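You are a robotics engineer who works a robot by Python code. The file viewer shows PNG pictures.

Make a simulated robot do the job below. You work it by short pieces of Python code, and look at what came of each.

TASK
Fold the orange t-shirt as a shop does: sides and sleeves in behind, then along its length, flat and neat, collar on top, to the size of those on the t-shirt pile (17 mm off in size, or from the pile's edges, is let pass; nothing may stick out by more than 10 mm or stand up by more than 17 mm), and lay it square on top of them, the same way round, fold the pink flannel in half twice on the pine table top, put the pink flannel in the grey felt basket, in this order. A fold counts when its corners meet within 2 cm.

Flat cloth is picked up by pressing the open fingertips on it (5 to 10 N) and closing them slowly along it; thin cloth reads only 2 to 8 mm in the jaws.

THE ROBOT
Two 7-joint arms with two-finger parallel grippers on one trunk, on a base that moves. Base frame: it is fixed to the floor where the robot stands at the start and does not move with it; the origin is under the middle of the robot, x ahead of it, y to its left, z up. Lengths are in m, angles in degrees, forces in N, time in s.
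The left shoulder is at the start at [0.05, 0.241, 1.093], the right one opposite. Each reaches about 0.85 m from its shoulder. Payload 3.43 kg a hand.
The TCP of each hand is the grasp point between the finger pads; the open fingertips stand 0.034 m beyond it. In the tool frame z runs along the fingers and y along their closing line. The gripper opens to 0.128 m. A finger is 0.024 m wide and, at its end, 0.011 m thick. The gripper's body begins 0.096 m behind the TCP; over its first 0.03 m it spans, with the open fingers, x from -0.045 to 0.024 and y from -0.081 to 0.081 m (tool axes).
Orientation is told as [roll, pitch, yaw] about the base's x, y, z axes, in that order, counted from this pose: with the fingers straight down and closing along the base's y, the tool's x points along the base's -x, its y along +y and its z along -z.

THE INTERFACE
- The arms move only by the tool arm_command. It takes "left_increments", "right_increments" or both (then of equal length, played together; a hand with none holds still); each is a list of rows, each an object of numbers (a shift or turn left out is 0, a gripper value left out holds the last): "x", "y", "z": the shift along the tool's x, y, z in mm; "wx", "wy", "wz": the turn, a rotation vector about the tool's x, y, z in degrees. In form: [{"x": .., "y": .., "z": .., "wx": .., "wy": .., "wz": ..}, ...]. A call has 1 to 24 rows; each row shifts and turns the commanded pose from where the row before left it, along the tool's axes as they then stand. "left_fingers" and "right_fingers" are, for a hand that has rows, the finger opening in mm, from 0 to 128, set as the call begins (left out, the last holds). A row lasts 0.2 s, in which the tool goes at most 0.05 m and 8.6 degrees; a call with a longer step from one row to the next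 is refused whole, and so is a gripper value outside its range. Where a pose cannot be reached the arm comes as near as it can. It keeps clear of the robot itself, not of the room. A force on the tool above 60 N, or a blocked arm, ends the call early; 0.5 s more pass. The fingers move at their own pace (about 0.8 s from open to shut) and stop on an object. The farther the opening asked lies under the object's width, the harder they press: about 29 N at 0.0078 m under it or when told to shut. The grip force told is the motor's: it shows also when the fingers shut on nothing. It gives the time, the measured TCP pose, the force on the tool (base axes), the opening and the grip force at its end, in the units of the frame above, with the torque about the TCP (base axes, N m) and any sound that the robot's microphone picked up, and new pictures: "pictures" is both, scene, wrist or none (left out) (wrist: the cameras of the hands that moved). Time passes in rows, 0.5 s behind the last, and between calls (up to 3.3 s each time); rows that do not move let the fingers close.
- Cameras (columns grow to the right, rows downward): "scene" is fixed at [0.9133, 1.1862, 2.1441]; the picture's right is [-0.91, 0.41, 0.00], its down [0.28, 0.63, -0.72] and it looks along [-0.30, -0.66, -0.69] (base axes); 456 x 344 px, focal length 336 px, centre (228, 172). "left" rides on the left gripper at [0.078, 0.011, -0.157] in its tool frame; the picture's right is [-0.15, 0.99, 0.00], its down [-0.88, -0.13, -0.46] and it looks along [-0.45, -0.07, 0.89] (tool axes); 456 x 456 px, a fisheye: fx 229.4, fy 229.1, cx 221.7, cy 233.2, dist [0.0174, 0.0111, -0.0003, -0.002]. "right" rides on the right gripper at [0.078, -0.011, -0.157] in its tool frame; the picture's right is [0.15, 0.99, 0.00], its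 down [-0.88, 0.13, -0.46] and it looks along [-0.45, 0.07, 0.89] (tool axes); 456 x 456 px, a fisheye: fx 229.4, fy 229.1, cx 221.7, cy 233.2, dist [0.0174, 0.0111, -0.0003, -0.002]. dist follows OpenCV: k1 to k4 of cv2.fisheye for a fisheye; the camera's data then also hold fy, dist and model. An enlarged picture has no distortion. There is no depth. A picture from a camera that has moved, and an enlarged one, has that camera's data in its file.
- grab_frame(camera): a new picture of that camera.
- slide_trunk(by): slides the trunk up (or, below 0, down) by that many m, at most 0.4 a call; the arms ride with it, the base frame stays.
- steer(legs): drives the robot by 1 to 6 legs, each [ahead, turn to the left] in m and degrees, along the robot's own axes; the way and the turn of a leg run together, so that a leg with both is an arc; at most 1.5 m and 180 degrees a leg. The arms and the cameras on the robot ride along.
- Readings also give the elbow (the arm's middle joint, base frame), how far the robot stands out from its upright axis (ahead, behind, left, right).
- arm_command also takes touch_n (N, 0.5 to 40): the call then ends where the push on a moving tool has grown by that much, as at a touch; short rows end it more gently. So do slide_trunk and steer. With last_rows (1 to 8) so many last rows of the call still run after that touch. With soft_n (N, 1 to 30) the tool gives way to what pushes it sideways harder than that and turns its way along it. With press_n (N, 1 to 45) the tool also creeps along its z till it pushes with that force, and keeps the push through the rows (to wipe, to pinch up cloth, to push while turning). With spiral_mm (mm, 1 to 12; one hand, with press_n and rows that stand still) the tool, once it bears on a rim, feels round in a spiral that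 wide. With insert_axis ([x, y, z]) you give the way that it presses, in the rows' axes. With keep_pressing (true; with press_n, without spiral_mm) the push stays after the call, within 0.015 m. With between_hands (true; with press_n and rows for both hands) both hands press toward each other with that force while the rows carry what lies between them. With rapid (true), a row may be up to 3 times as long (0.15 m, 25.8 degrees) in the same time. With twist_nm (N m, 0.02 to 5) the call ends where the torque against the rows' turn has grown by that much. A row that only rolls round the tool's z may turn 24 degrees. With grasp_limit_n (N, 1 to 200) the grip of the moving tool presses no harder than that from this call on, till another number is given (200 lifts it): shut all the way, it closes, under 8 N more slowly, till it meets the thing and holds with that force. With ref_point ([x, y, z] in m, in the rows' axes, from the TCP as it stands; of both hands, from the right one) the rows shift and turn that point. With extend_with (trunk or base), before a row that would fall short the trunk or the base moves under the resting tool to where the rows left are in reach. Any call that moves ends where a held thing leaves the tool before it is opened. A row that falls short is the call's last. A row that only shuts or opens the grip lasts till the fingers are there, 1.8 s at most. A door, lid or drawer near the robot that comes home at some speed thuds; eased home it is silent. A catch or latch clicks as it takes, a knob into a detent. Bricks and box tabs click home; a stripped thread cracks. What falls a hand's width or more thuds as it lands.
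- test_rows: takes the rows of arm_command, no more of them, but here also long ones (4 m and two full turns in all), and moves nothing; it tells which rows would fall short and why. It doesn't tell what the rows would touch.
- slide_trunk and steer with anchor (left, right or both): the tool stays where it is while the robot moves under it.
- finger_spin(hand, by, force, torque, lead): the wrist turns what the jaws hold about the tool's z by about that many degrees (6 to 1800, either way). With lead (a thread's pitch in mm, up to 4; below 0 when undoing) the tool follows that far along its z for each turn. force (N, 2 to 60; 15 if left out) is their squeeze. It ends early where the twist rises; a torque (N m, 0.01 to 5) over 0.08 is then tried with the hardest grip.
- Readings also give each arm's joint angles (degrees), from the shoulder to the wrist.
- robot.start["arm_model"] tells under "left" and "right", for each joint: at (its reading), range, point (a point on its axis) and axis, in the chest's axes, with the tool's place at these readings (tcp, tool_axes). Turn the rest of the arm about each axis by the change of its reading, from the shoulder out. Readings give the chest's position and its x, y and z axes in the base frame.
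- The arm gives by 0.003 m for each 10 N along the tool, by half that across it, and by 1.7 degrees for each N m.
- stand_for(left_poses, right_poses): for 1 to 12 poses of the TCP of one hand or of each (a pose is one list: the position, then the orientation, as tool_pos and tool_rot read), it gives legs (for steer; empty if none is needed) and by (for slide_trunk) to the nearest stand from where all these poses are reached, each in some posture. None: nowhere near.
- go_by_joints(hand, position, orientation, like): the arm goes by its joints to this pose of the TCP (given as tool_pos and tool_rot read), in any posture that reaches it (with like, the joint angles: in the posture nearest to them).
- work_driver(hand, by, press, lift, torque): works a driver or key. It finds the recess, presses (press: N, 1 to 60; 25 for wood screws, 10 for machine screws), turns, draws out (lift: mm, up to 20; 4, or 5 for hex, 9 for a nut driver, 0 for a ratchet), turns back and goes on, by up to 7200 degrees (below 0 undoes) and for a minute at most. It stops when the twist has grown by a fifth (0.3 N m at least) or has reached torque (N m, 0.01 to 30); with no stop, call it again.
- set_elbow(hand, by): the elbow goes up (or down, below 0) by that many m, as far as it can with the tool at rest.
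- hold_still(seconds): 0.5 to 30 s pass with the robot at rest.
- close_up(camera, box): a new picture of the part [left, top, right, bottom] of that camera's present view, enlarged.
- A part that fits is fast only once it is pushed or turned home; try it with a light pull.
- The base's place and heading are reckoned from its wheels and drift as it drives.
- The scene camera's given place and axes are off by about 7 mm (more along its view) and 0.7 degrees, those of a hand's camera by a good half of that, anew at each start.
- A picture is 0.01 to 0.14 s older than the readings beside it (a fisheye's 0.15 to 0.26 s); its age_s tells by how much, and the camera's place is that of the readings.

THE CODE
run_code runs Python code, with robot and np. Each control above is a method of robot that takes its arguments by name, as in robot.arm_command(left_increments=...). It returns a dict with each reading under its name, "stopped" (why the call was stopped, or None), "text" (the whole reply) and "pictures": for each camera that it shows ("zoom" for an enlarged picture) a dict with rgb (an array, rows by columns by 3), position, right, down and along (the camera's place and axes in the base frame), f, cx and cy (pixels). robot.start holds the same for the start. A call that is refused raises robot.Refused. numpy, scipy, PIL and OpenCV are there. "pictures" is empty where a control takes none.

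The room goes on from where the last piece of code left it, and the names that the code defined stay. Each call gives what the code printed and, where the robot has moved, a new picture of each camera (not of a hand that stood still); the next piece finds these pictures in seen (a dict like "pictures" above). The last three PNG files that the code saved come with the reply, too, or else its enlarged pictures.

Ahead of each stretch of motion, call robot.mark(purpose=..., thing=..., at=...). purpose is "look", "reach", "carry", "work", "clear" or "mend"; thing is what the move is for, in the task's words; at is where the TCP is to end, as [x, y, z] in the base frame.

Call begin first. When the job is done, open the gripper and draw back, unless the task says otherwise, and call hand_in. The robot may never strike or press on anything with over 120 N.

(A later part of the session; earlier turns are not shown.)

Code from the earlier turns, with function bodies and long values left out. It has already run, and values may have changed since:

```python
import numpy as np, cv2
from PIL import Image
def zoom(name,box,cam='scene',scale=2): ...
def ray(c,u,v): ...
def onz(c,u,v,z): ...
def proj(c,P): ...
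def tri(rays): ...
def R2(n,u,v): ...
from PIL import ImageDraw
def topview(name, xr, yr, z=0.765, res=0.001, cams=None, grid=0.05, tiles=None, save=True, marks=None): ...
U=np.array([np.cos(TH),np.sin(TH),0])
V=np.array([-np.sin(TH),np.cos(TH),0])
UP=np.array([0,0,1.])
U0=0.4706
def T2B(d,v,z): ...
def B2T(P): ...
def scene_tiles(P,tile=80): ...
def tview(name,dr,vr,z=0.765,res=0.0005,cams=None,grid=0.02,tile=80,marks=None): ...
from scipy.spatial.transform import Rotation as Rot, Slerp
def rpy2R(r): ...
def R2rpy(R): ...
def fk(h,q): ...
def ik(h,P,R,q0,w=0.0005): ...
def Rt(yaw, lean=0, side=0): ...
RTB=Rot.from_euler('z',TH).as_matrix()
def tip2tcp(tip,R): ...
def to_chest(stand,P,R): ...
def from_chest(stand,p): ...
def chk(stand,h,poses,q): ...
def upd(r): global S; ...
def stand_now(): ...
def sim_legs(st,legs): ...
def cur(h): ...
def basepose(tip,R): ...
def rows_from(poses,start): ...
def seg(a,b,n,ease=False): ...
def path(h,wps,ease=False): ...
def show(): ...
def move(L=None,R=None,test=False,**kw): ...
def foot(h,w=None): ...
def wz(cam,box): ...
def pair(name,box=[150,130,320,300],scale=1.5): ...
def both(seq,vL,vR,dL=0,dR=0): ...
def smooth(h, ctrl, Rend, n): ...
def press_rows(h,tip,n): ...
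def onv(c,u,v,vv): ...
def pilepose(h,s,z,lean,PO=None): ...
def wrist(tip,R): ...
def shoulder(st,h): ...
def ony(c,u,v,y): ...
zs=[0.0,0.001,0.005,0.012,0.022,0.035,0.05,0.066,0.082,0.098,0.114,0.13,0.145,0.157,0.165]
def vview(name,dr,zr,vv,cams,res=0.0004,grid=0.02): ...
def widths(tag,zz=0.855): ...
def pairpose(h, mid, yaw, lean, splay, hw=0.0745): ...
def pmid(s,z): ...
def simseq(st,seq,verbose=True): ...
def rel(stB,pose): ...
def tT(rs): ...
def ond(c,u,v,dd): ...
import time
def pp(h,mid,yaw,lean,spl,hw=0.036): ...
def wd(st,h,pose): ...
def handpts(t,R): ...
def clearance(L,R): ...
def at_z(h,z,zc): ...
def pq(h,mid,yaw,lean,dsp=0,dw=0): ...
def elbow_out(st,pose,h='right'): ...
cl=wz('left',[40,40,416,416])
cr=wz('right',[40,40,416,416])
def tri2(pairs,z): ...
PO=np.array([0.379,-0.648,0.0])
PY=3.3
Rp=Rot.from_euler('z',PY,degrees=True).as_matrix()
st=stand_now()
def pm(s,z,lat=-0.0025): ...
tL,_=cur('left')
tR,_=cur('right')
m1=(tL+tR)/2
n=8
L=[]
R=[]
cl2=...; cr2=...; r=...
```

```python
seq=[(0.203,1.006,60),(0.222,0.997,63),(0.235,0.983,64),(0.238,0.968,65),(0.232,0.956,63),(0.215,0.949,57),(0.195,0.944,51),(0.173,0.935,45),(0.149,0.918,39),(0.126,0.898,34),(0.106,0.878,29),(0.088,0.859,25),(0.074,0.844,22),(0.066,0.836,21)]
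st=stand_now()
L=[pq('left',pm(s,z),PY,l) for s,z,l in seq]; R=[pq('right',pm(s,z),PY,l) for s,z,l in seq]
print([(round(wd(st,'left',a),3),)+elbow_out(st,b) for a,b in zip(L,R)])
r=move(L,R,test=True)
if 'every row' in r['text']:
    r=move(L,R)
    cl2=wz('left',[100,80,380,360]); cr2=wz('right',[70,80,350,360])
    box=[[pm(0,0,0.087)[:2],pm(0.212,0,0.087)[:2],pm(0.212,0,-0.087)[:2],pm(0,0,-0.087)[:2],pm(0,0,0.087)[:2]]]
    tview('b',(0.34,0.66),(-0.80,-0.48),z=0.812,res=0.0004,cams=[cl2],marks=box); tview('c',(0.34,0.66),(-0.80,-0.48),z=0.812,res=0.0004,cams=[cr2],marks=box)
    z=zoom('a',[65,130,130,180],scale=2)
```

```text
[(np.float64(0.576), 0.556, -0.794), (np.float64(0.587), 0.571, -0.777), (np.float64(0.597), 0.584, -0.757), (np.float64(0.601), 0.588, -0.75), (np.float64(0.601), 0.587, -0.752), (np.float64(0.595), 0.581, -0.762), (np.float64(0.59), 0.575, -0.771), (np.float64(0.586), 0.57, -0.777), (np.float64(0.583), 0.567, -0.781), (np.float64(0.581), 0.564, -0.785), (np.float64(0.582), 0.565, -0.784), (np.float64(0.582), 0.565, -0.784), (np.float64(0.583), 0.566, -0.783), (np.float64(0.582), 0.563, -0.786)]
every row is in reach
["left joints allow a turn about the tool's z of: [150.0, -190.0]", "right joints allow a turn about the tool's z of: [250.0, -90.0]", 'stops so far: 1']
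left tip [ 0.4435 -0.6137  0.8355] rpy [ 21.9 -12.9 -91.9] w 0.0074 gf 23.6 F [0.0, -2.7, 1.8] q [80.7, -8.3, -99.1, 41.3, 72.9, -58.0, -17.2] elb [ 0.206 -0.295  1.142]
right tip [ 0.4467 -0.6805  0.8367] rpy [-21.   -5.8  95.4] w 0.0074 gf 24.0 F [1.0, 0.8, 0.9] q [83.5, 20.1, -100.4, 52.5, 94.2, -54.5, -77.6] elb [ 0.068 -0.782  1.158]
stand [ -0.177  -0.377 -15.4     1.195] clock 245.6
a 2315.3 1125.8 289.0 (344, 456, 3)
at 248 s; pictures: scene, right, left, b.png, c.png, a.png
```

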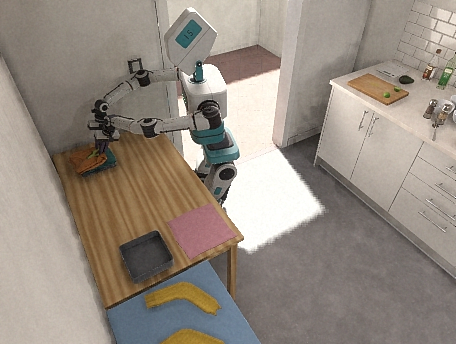

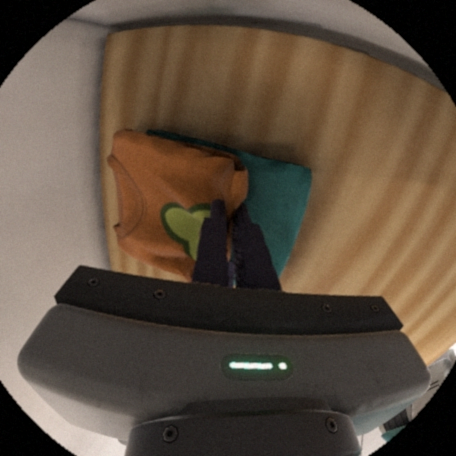

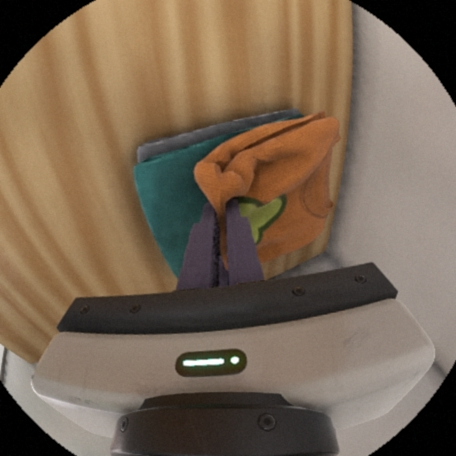

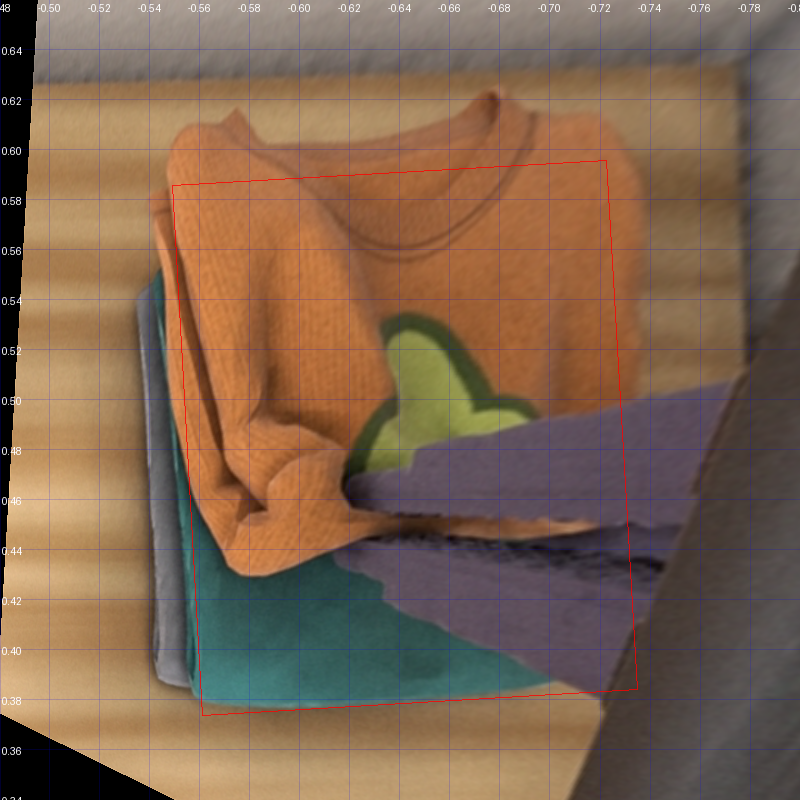

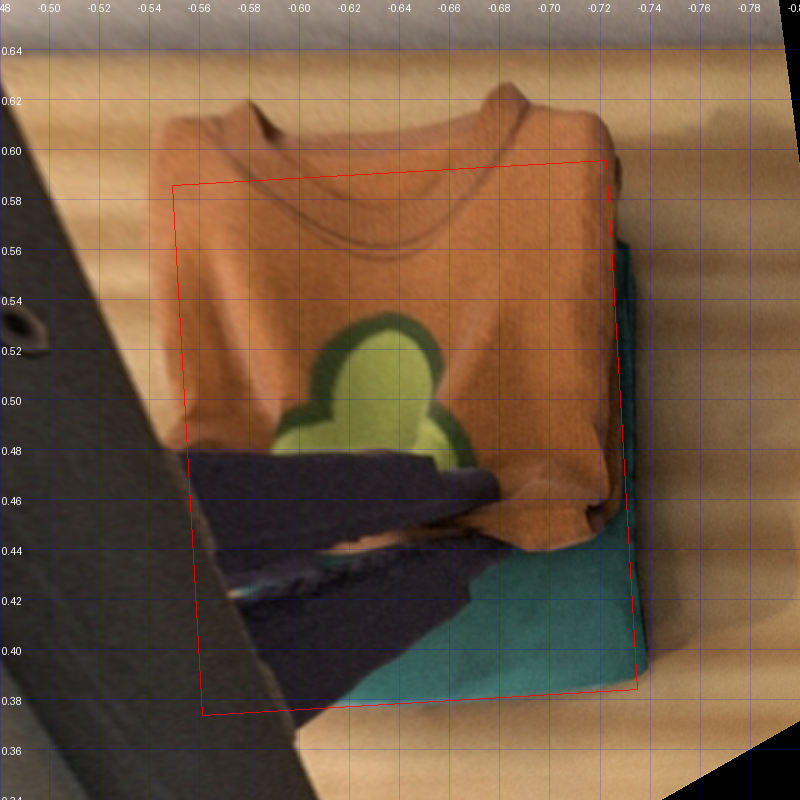

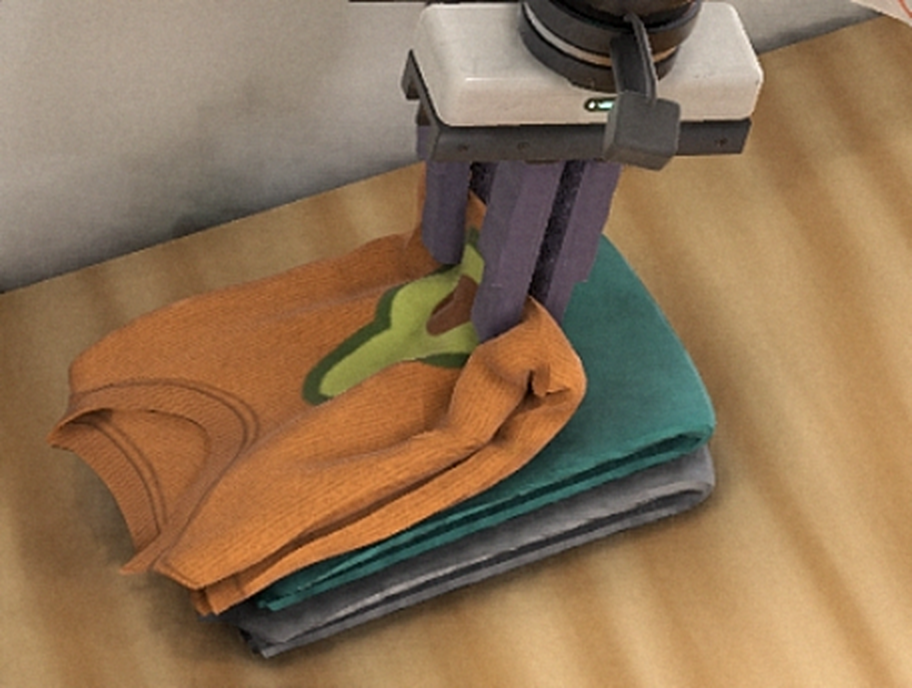

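```python
r=upd(robot.set_elbow(hand='right',by=-0.08)); print(r['stopped']); show()
seq=[(0.060,0.832,23),(0.052,0.827,25),(0.044,0.823,27),(0.038,0.820,29),(0.035,0.819,30)]
L=[pq('left',pm(s,z),PY,l) for s,z,l in seq]; R=[pq('right',pm(s,z),PY,l) for s,z,l in seq]
print([elbow_out(st,b) for b in R])
r=move(L,R,test=True)
```

```text
None
left tip [ 0.4435 -0.6139  0.8358] rpy [ 21.9 -12.8 -91.9] w 0.0072 gf 23.3 F [1.2, -1.8, 1.1] q [80.8, -8.3, -99.1, 41.4, 72.9, -58.1, -17.2] elb [ 0.206 -0.295  1.142]
right tip [ 0.4467 -0.6798  0.8366] rpy [-21.   -5.8  95.5] w 0.0074 gf 24.1 F [0.6, 0.8, -0.3] q [65.9, 17.0, -58.7, 52.6, 60.4, -71.8, -81.9] elb [ 0.056 -0.765  1.08 ]
stand [ -0.177  -0.377 -15.4     1.194] clock 253.7
[(0.551, -0.8), (0.537, -0.814), (0.523, -0.826), (0.512, -0.835), (0.506, -0.839)]
every row is in reach
at 254 s; pictures: scene
```

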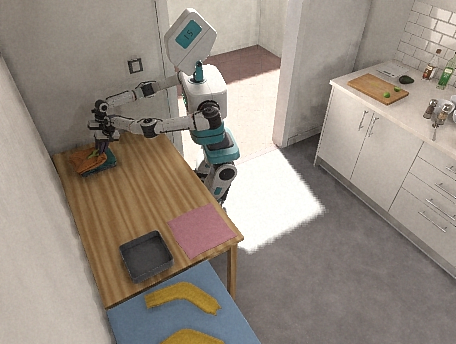

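```python
seq=[(0.062,0.833,22),(0.055,0.828,23),(0.047,0.824,24),(0.040,0.821,25),(0.036,0.820,25)]
L=[pq('left',pm(s,z),PY,l) for s,z,l in seq]; R=[pq('right',pm(s,z),PY,l) for s,z,l in seq]
r=move(L,R)
def lookpile(z=0.812,bl=[100,80,380,360],br=[70,80,350,360]):
    global cl2,cr2,zs
    cl2=wz('left',bl); cr2=wz('right',br)
    tview('b',(0.34,0.66),(-0.80,-0.48),z=z,res=0.0004,cams=[cl2],marks=box); tview('c',(0.34,0.66),(-0.80,-0.48),z=z,res=0.0004,cams=[cr2],marks=box)
    zs=zoom('a',[65,130,130,180],scale=2)
lookpile()
```

```text
["left joints allow a turn about the tool's z of: [170.0, -200.0]", "right joints allow a turn about the tool's z of: [280.0, -100.0]", 'stops so far: 1']
left tip [ 0.4138 -0.6155  0.8201] rpy [ 25.4 -13.  -92.7] w 0.0074 gf 24.1 F [1.4, 1.1, 1.8] q [81.3, -5.4, -105.0, 54.5, 66.0, -56.4, -2.6] elb [ 0.214 -0.281  1.143]
right tip [ 0.4176 -0.6815  0.8206] rpy [-25.   -5.4  95.7] w 0.0074 gf 23.3 F [-0.3, -0.4, 0.8] q [58.8, 25.4, -58.8, 69.0, 57.0, -68.3, -75.0] elb [ 0.017 -0.799  1.054]
stand [ -0.177  -0.377 -15.4     1.194] clock 255.2
a 2315.3 1125.8 289.0 (344, 456, 3)
at 255 s; pictures: scene, right, left, b.png, c.png, a.png
```

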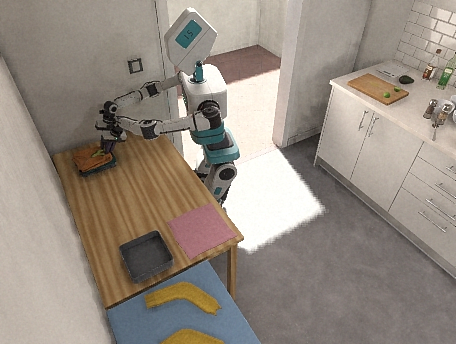

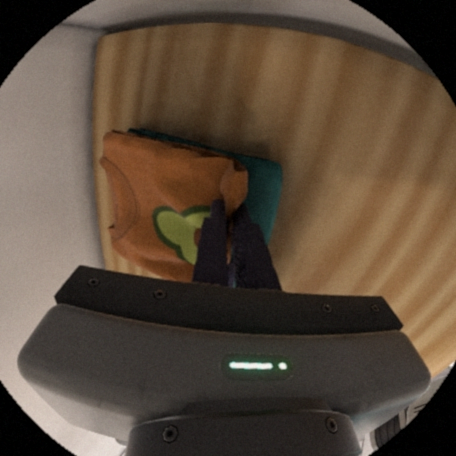

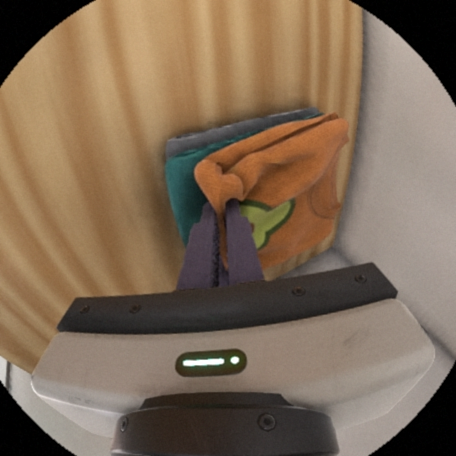

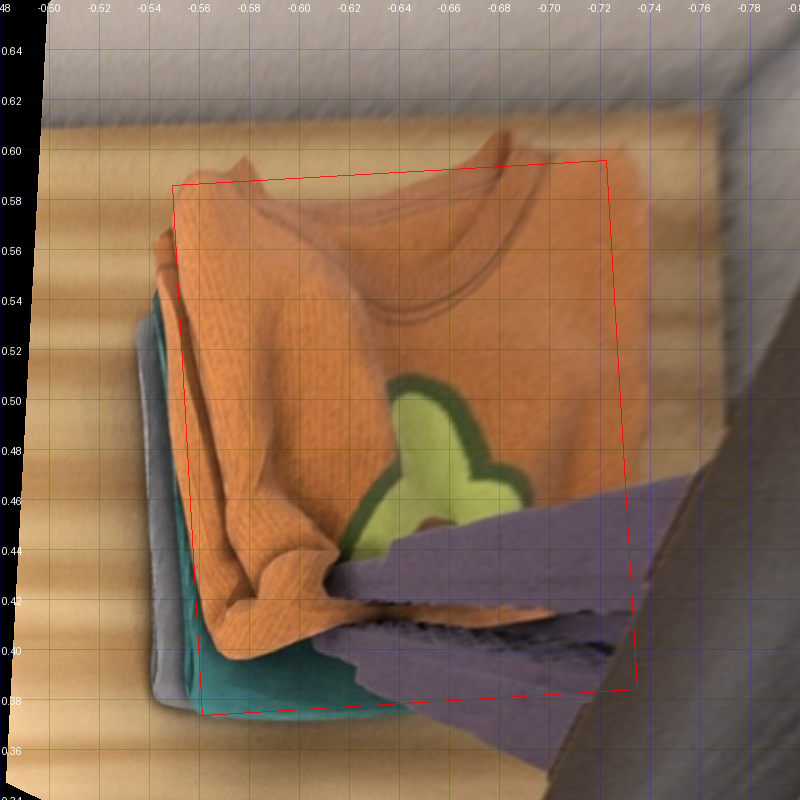

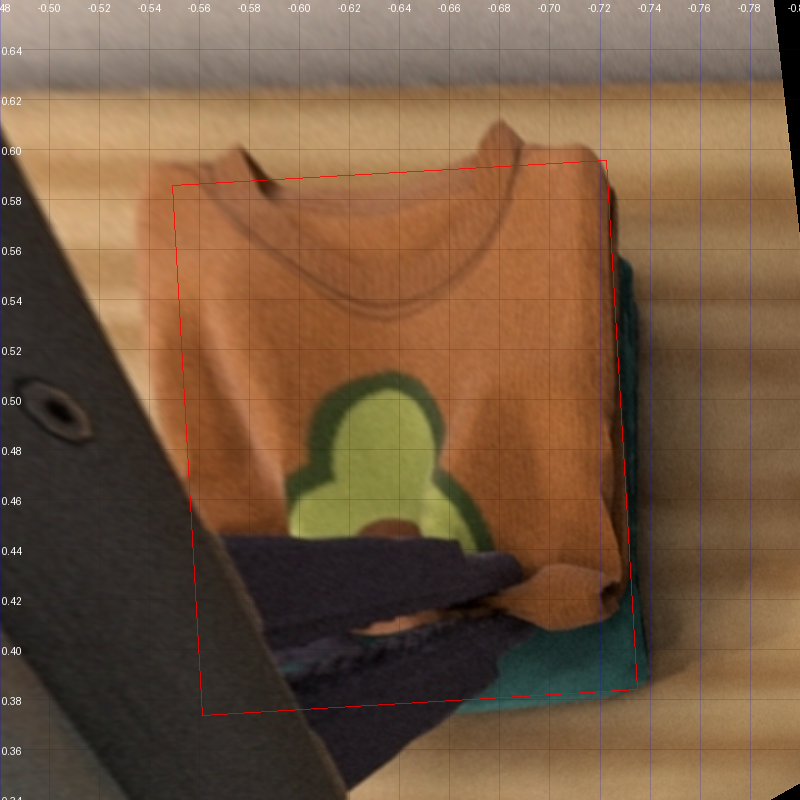

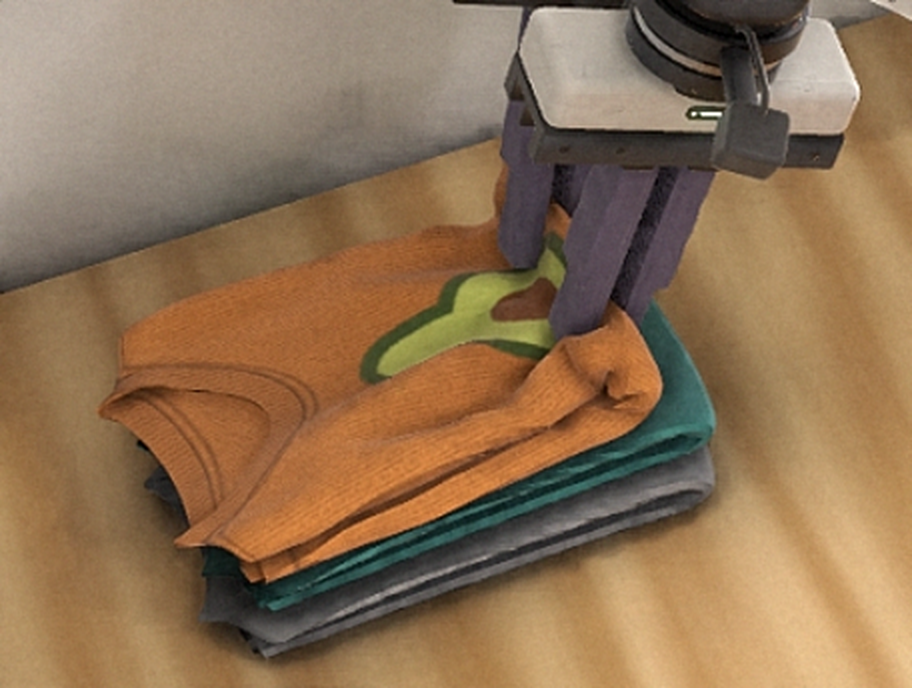

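```python
seq=[(0.0325,0.8195,24.5),(0.029,0.819,24)]
L=[pq('left',pm(s,z),PY,l) for s,z,l in seq]; R=[pq('right',pm(s,z),PY,l) for s,z,l in seq]
r=move(L,R)
seq=[(0.029,0.819,24),(0.027,0.821,24),(0.024,0.823,23.5),(0.020,0.826,23),(0.015,0.831,22),(0.008,0.840,20),(0.0,0.853,17),(-0.008,0.870,13),(-0.014,0.888,10),(-0.018,0.903,8)]
L=[pq('left',pm(s,z),PY,l) for s,z,l in seq]; R=[pq('right',pm(s,z),PY,l) for s,z,l in seq]
print([elbow_out(st,b) for b in R])
r=move(L,R,test=True)
robot.mark(purpose='clear',thing='orange t-shirt',at=basepose(*L[-1])[0])
r=move(L,R,left_fingers=40,right_fingers=40)
lookpile(z=0.818)
```

```text
["left joints allow a turn about the tool's z of: [170.0, -200.0]", "right joints allow a turn about the tool's z of: [290.0, -100.0]", 'stops so far: 1']
left tip [ 0.4062 -0.6158  0.819 ] rpy [ 24.9 -12.9 -92.5] w 0.0074 gf 24.0 F [1.5, -1.4, 3.3] q [81.3, -5.1, -105.0, 56.1, 65.7, -57.1, -1.4] elb [ 0.214 -0.279  1.143]
right tip [ 0.4099 -0.682   0.8187] rpy [-24.4  -5.5  95.7] w 0.0074 gf 24.0 F [-0.6, 0.6, -0.1] q [58.3, 26.3, -58.8, 70.5, 57.3, -69.1, -74.5] elb [ 0.013 -0.803  1.053]
stand [ -0.177  -0.377 -15.4     1.194] clock 256.1
[(0.521, -0.828), (0.518, -0.83), (0.517, -0.831), (0.514, -0.833), (0.512, -0.835), (0.511, -0.836), (0.513, -0.834), (0.519, -0.829), (0.525, -0.824), (0.529, -0.821)]
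every row is in reach
["left joints allow a turn about the tool's z of: [160.0, -180.0]", "right joints allow a turn about the tool's z of: [280.0, -100.0]", 'stops so far: 1']
left tip [ 0.3583 -0.6193  0.9033] rpy [  8.2 -13.6 -88.6] w 0.0403 gf 0.0 F [0.1, 0.3, 0.9] q [87.9, -3.6, -93.1, 55.9, 84.9, -71.3, -11.8] elb [ 0.221 -0.273  1.182]
right tip [ 0.363  -0.684   0.9037] rpy [-8.1 -5.8 94.3] w 0.0403 gf 0.1 F [-0.1, 0.6, 0.2] q [70.3, 23.6, -57.7, 67.4, 66.8, -94.5, -73.3] elb [ 0.045 -0.798  1.106]
stand [ -0.177  -0.377 -15.4     1.194] clock 258.6
a 2315.3 1125.8 289.0 (344, 456, 3)
at 259 s; pictures: scene, right, left, b.png, c.png, a.png
```

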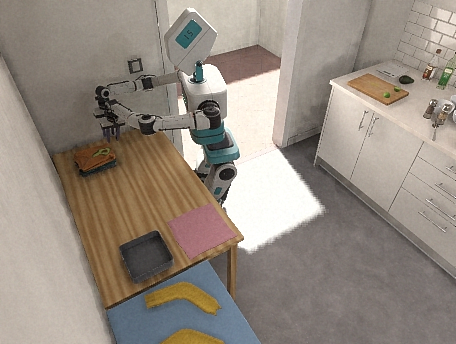

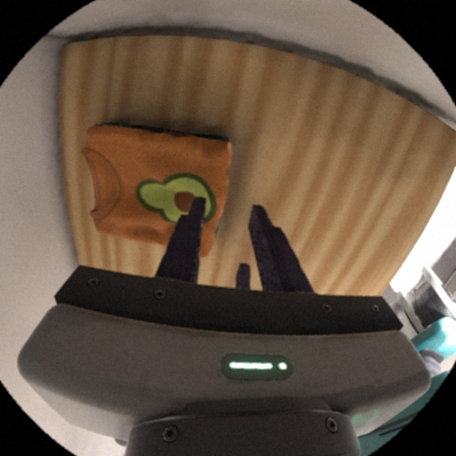

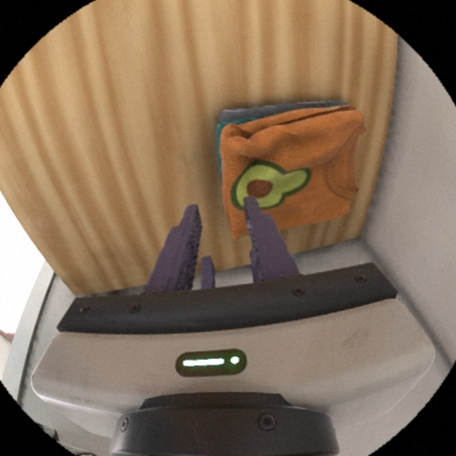

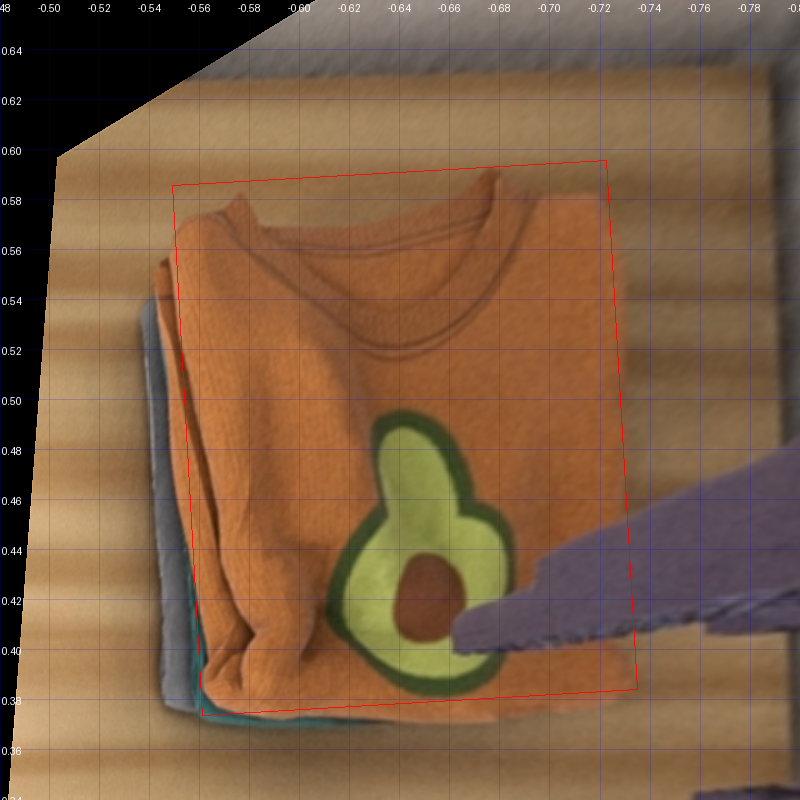

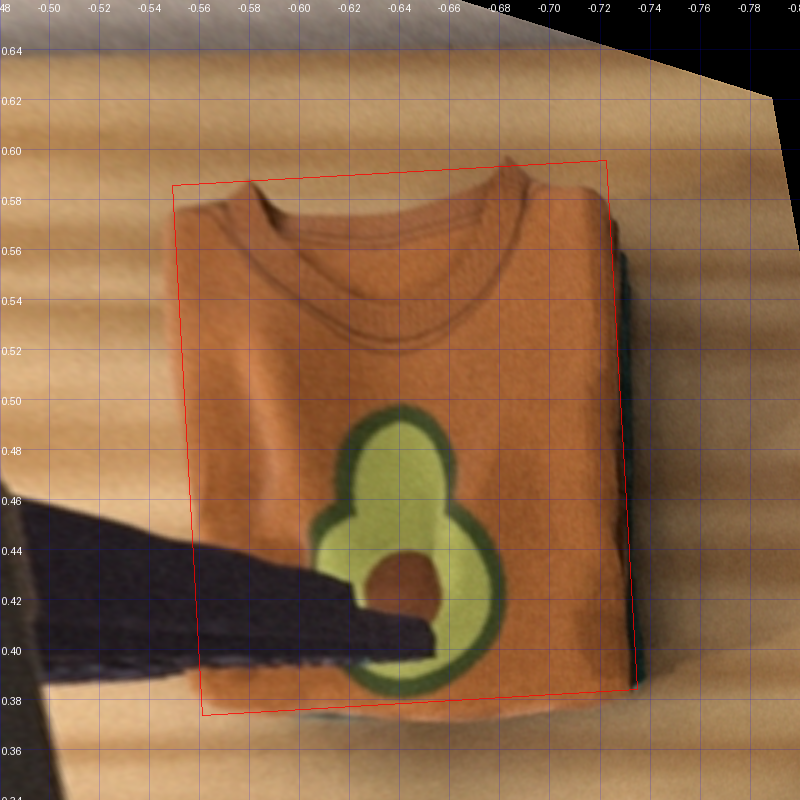

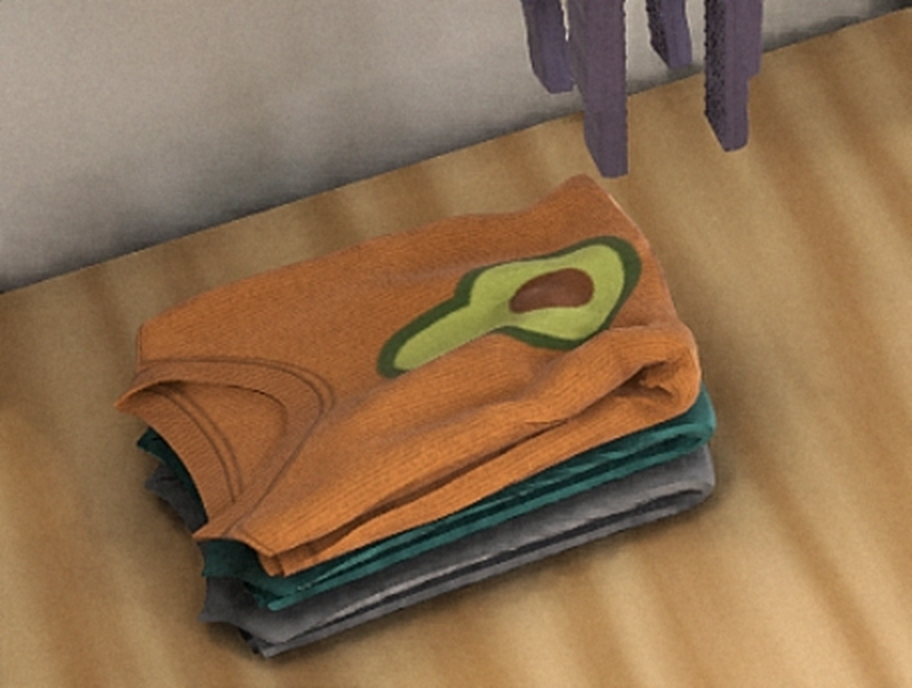

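```python
def tiles(cam,P,size,over=8):
    c0=dict(robot.grab_frame(camera=cam)['pictures'][cam])
    uv=proj(c0,P); l,t=uv.min(0)-2; r,b=uv.max(0)+2
    nx=int(np.ceil((r-l)/(size-over))); ny=int(np.ceil((b-t)/(size-over))); out=[]
    for i in range(nx):
        for j in range(ny):
            cx=l+(r-l)*(i+.5)/nx; cy=t+(b-t)*(j+.5)/ny
            out.append(wz(cam,[int(cx-size/2),int(cy-size/2),int(cx+size/2),int(cy+size/2)]))
    return out
G=np.array([T2B(d,v,0.82) for d in np.linspace(0.365,0.60,6) for v in np.linspace(-0.74,-0.54,6)])
TL=tiles('left',G,80); TR=tiles('right',G,80); print(len(TL),len(TR))
a,_=tview('b',(0.35,0.61),(-0.76,-0.52),z=0.82,res=0.00025,cams=TL,grid=None); b,_=tview('c',(0.35,0.61),(-0.76,-0.52),z=0.82,res=0.00025,cams=TR,grid=None)
```

```text
9 9
at 259 s; pictures: b.png, c.png
```

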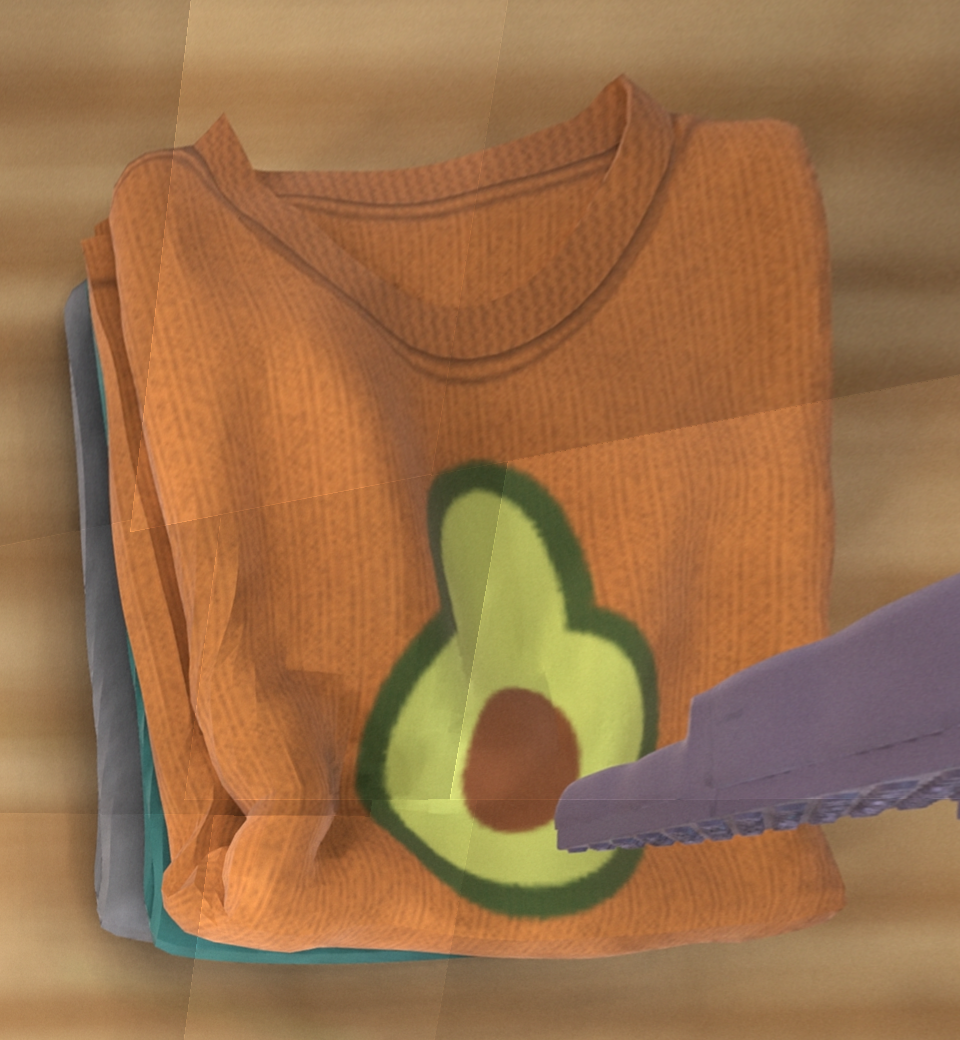

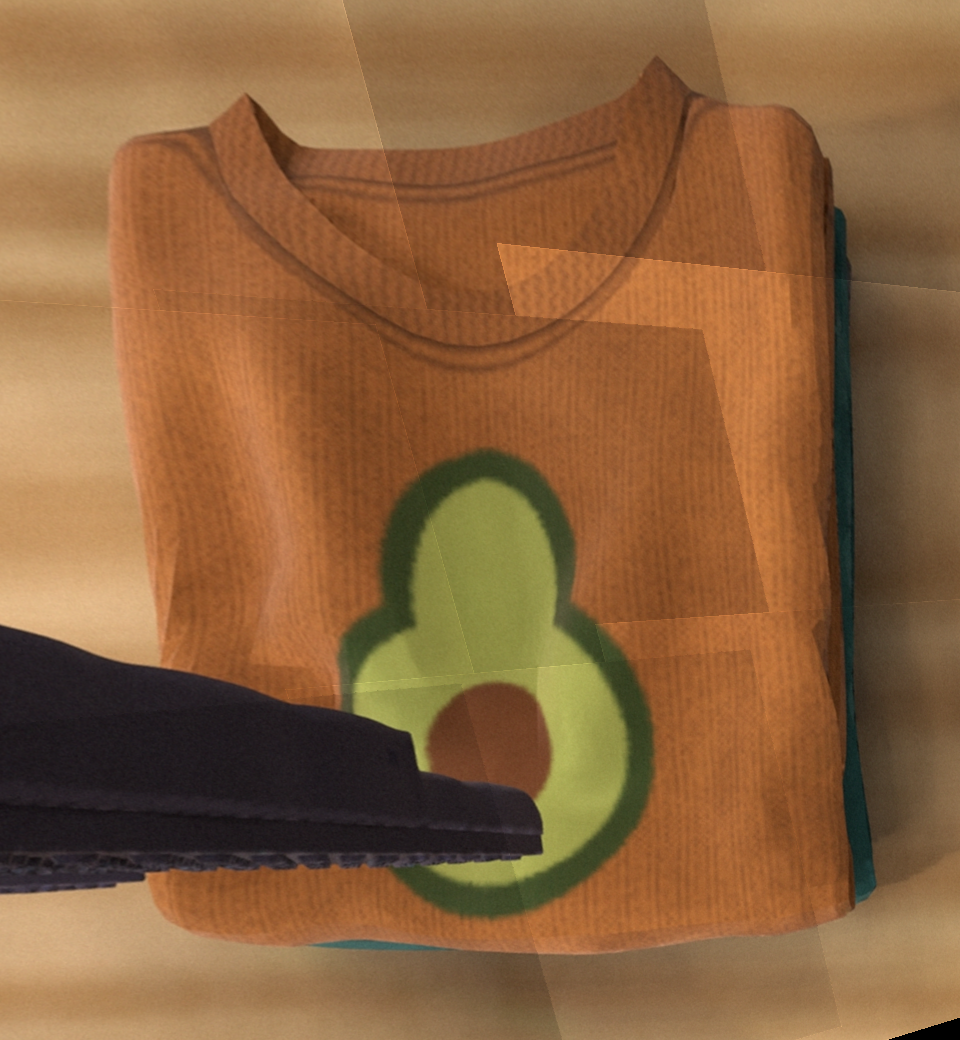

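```python
def rect_hp(cams,dr,vr,z,res):
    ds=np.arange(dr[1]-res/2,dr[0],-res); vs=np.arange(vr[1]-res/2,vr[0],-res)
    D,W=np.meshgrid(ds,vs,indexing='ij'); P=(D.ravel()[:,None]+U0)*U+W.ravel()[:,None]*V+UP*z
    acc=np.zeros(D.shape,np.float32); wt=np.zeros(D.shape,np.float32)
    for c in cams:
        uv=proj(c,P).astype(np.float32)-0.5; mx=uv[:,0].reshape(D.shape); my=uv[:,1].reshape(D.shape); h,w=c['rgb'].shape[:2]
        ok=((mx>=3)&(mx<=w-4)&(my>=3)&(my<=h-4)).astype(np.float32)
        g=np.log(c['rgb'].astype(np.float32)@np.array([0.5,0.4,0.1],np.float32)+8)
        im=cv2.remap(g,mx,my,cv2.INTER_LINEAR,borderMode=cv2.BORDER_REPLICATE)
        hp=cv2.GaussianBlur(im,(0,0),1.0)-cv2.GaussianBlur(im,(0,0),4.0)
        acc+=np.clip(hp,-0.04,0.04)*ok; wt+=ok
    return acc/np.maximum(wt,1)
def stereo(TL,TR,dr=(0.35,0.61),vr=(-0.76,-0.52),z0=0.82,res=0.00025,step=24,vy=(-28,8),hx=130):
    A=rect_hp(TL,dr,vr,z0,res); B=rect_hp(TR,dr,vr,z0,res); out=[]
    for y in range(70,A.shape[0]-70,step):
        for x in range(100,A.shape[1]-100,step):
            best=(0,)
            for sc in(0.5,0.6,0.7,0.8,0.9,1,1.12,1.25,1.45,1.7,2.0):
                hw=int(24*min(1,sc)**0.5*max(1,sc)**0.3); hh=30
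                for sh in(-0.25,0,0.25):
                    M=np.array([[1/sc,sh,x-hw/sc-sh*hh],[0,1,y-hh]],np.float32)
                    T=cv2.warpAffine(A,M,(2*hw+1,2*hh+1),flags=cv2.INTER_LINEAR|cv2.WARP_INVERSE_MAP)
                    x0=max(0,x-hx-hw); y0=max(0,y+vy[0]-hh)
                    Sx=B[y0:y+vy[1]+hh+1,x0:x+hx//2+hw+1]
                    m=cv2.matchTemplate(Sx,T,cv2.TM_CCOEFF_NORMED); _,mv,_,ml=cv2.minMaxLoc(m)
                    if mv>best[0]: best=(mv,x0+ml[0]+hw,y0+ml[1]+hh,sc)
            f=lambda u,v:(dr[1]-v*res,vr[1]-u*res)
            P=tri2([(TL[0],f(x,y)),(TR[0],f(best[1],best[2]))],z0)
            out.append((x,y,best[0],best[1]-x,best[2]-y,best[3],*P))
    return np.array(out)
t0=time.time(); ST=stereo(TL,TR); print(time.time()-t0,len(ST))
good=ST[:,2]>0.6
pf=np.polyfit(ST[good&(abs(ST[:,0]-550)<200),1],ST[good&(abs(ST[:,0]-550)<200),4],1); print(pf)
im=Image.fromarray(a); d=ImageDraw.Draw(im)
for o in ST:
    if o[2]>0.5 and abs(o[4]-np.polyval(pf,o[1]))<8: d.text((o[0]-6,o[1]-5),'%d'%round((o[8]-0.8)*1000),fill=(0,0,0) if o[2]>0.62 else (255,255,255))
im.save('a.png')
```

```text
8.995452165603638 1216
[ 1.22371732e-02 -1.63902718e+01]
at 259 s; pictures: a.png
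```

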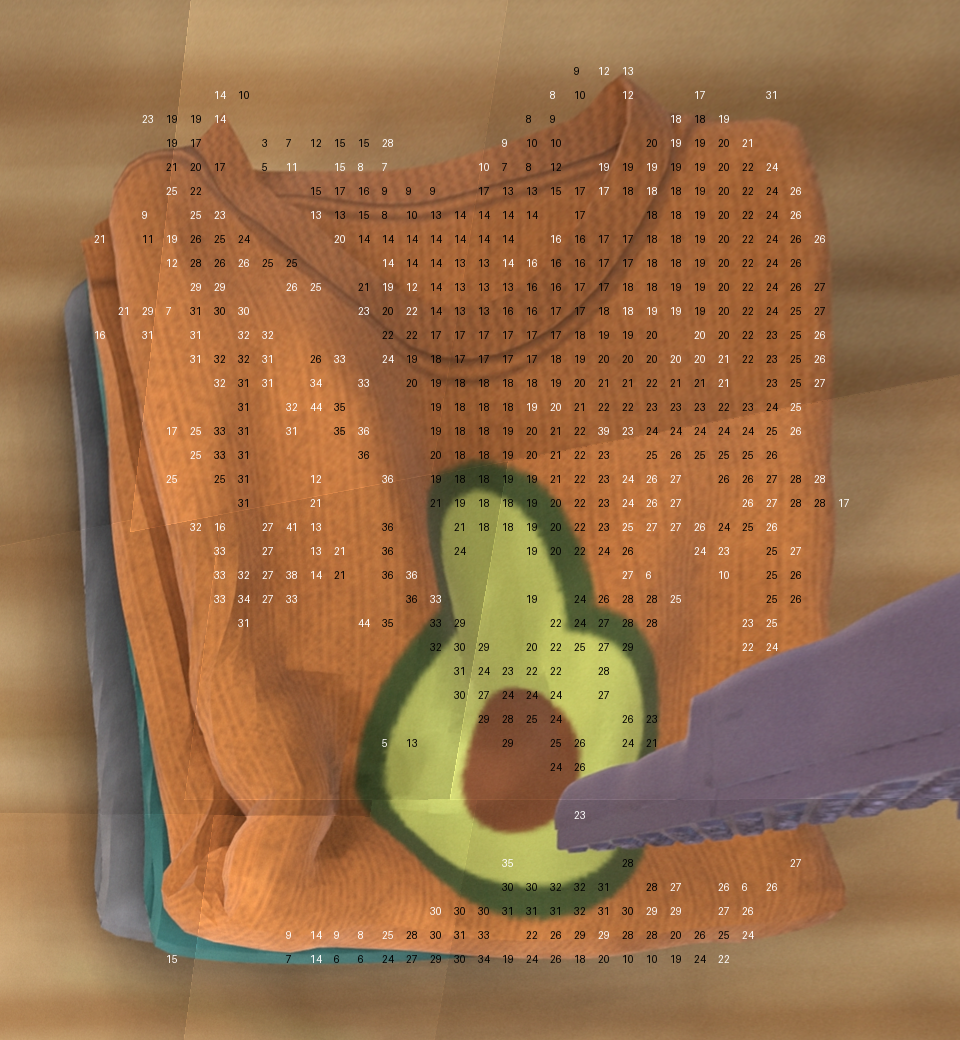

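```python
zs=zoom('a',[82,140,122,176],scale=3)
c0=dict(robot.grab_frame(camera='left')['pictures']['left']); uv=proj(c0,np.array([T2B(0.41,-0.58,0.825)]))[0]; print(uv)
cz=wz('left',[int(uv[0]-38),int(uv[1]-38),int(uv[0]+38),int(uv[1]+38)]); Image.fromarray(cz['rgb']).resize((912,912),Image.LANCZOS).save('b.png')
print(B2T(np.array(TL[0]['position'])),B2T(np.array(TR[0]['position'])),B2T(np.array(zs['position'])))
```

```text
a 3215.6 1432.0 305.8 (344, 456, 3)
[251.66290601 138.90630958]
[ 0.33850902 -0.50035811  1.07001607] [ 0.36017541 -0.78155076  1.08659903] [0.5785916  1.06788778 2.1441    ]
at 259 s; pictures: a.png, b.png
```

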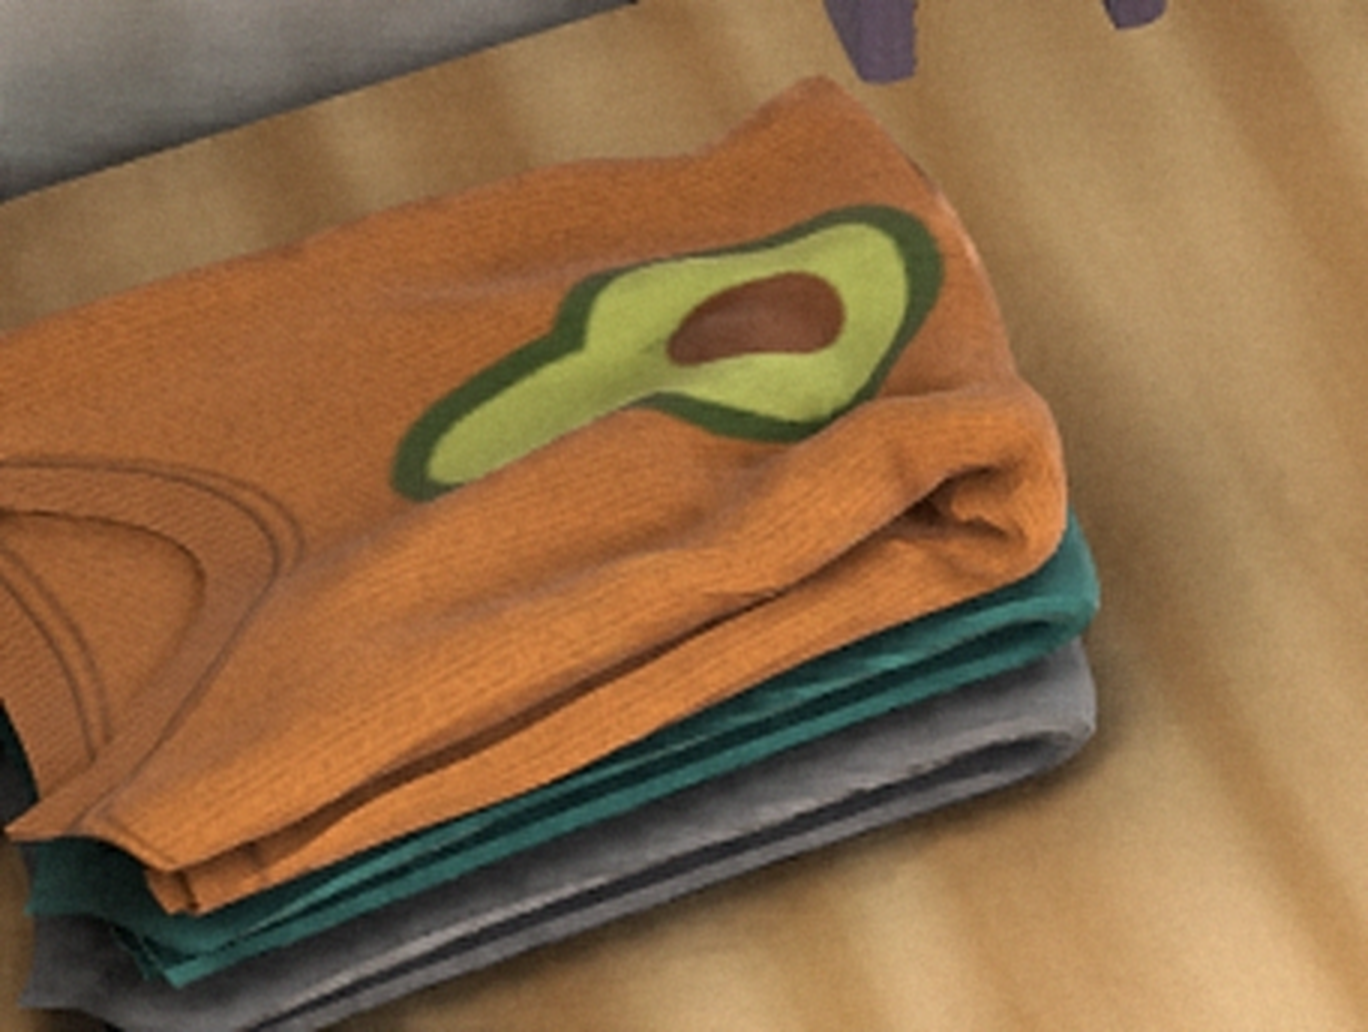

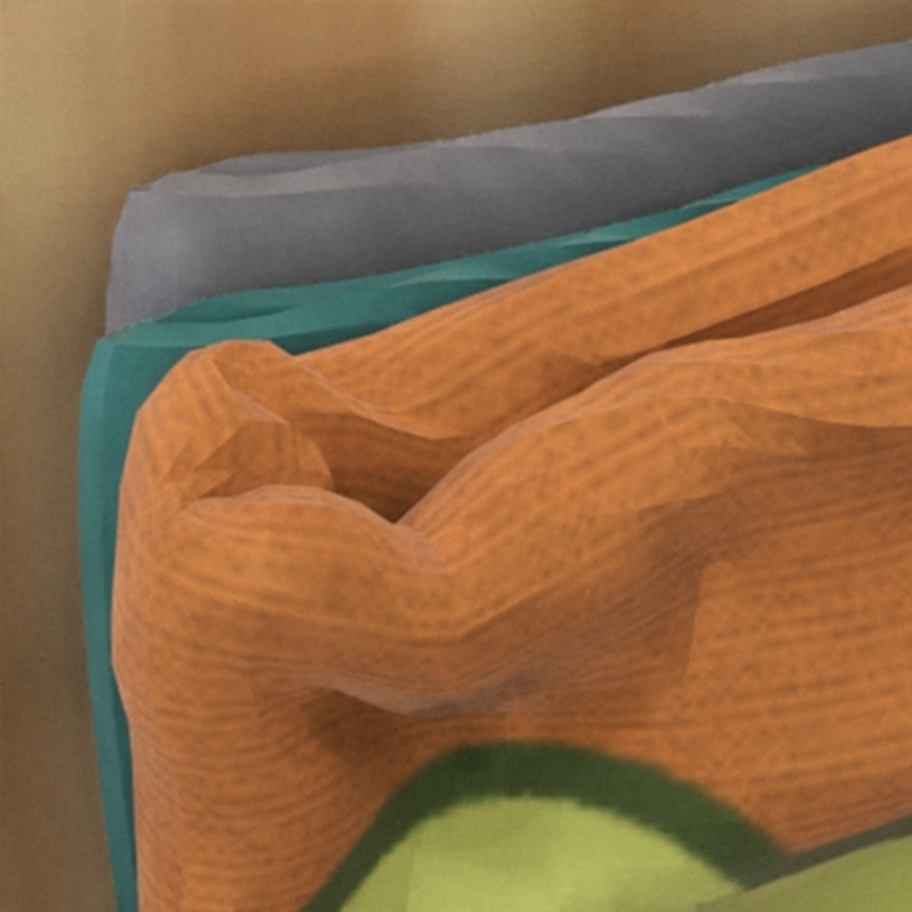

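```python
def rayT(c,uv):
    u=ray(c,*uv) if ray.__code__.co_argcount==3 else ray(c,uv)
    if isinstance(u,tuple): u=u[1]
    return B2T(np.array(c['position'])),RTB.T@np.array(u)
# local calibration of the scene camera on the two neck points and the pit's top
f=lambda u,v:(0.61-v*0.00025,-0.52-u*0.00025)
n1=tri2([(TL[0],f(224,114)),(TR[0],f(247,94))],0.82); pit=tri2([(TL[0],f(520,689)),(TR[0],f(497,683))],0.82); av=tri2([(TL[0],f(480,460)),(TR[0],f(487,449))],0.82); avb=tri2([(TL[0],f(535,918)),(TR[0],f(492,917))],0.82)
for P in(n1,pit,av,avb): print(np.round(P,4),np.round(proj(zs,T2B(*P))[0]*3))
im=Image.open('a.png'); d=ImageDraw.Draw(im)
for name,uv in[('crease',(400,522)),('top',(455,637)),('crest',(415,714)),('lip',(300,487)),('bottom',(250,340))]:
    o,u=rayT(cz,(uv[0]/2,uv[1]/2))
    for zz in np.arange(0.80,0.861,0.01):
        P=o+u*(zz-o[2])/u[2]; q=proj(zs,T2B(*P))[0]*3
        d.ellipse([q[0]-2,q[1]-2,q[0]+2,q[1]+2],fill='blue'); d.text((q[0]+3,q[1]-5),'%d'%round((zz-0.8)*1000),fill='white')
    d.text((q[0]-10,q[1]-20),name,fill='yellow')
for P in(n1,pit,av,avb):
    q=proj(zs,T2B(*P))[0]*3; d.ellipse([q[0]-3,q[1]-3,q[0]+3,q[1]+3],fill='red')
im.save('c.png')
```

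```text
[ 0.5897 -0.5781  0.8138] [  0. 905.]
[ 0.4368 -0.6471  0.825 ] [650. 413.]
[ 0.4974 -0.6412  0.8182] [375. 552.]
[ 0.3795 -0.648   0.8294] [913. 304.]
at 259 s; pictures: c.png
```

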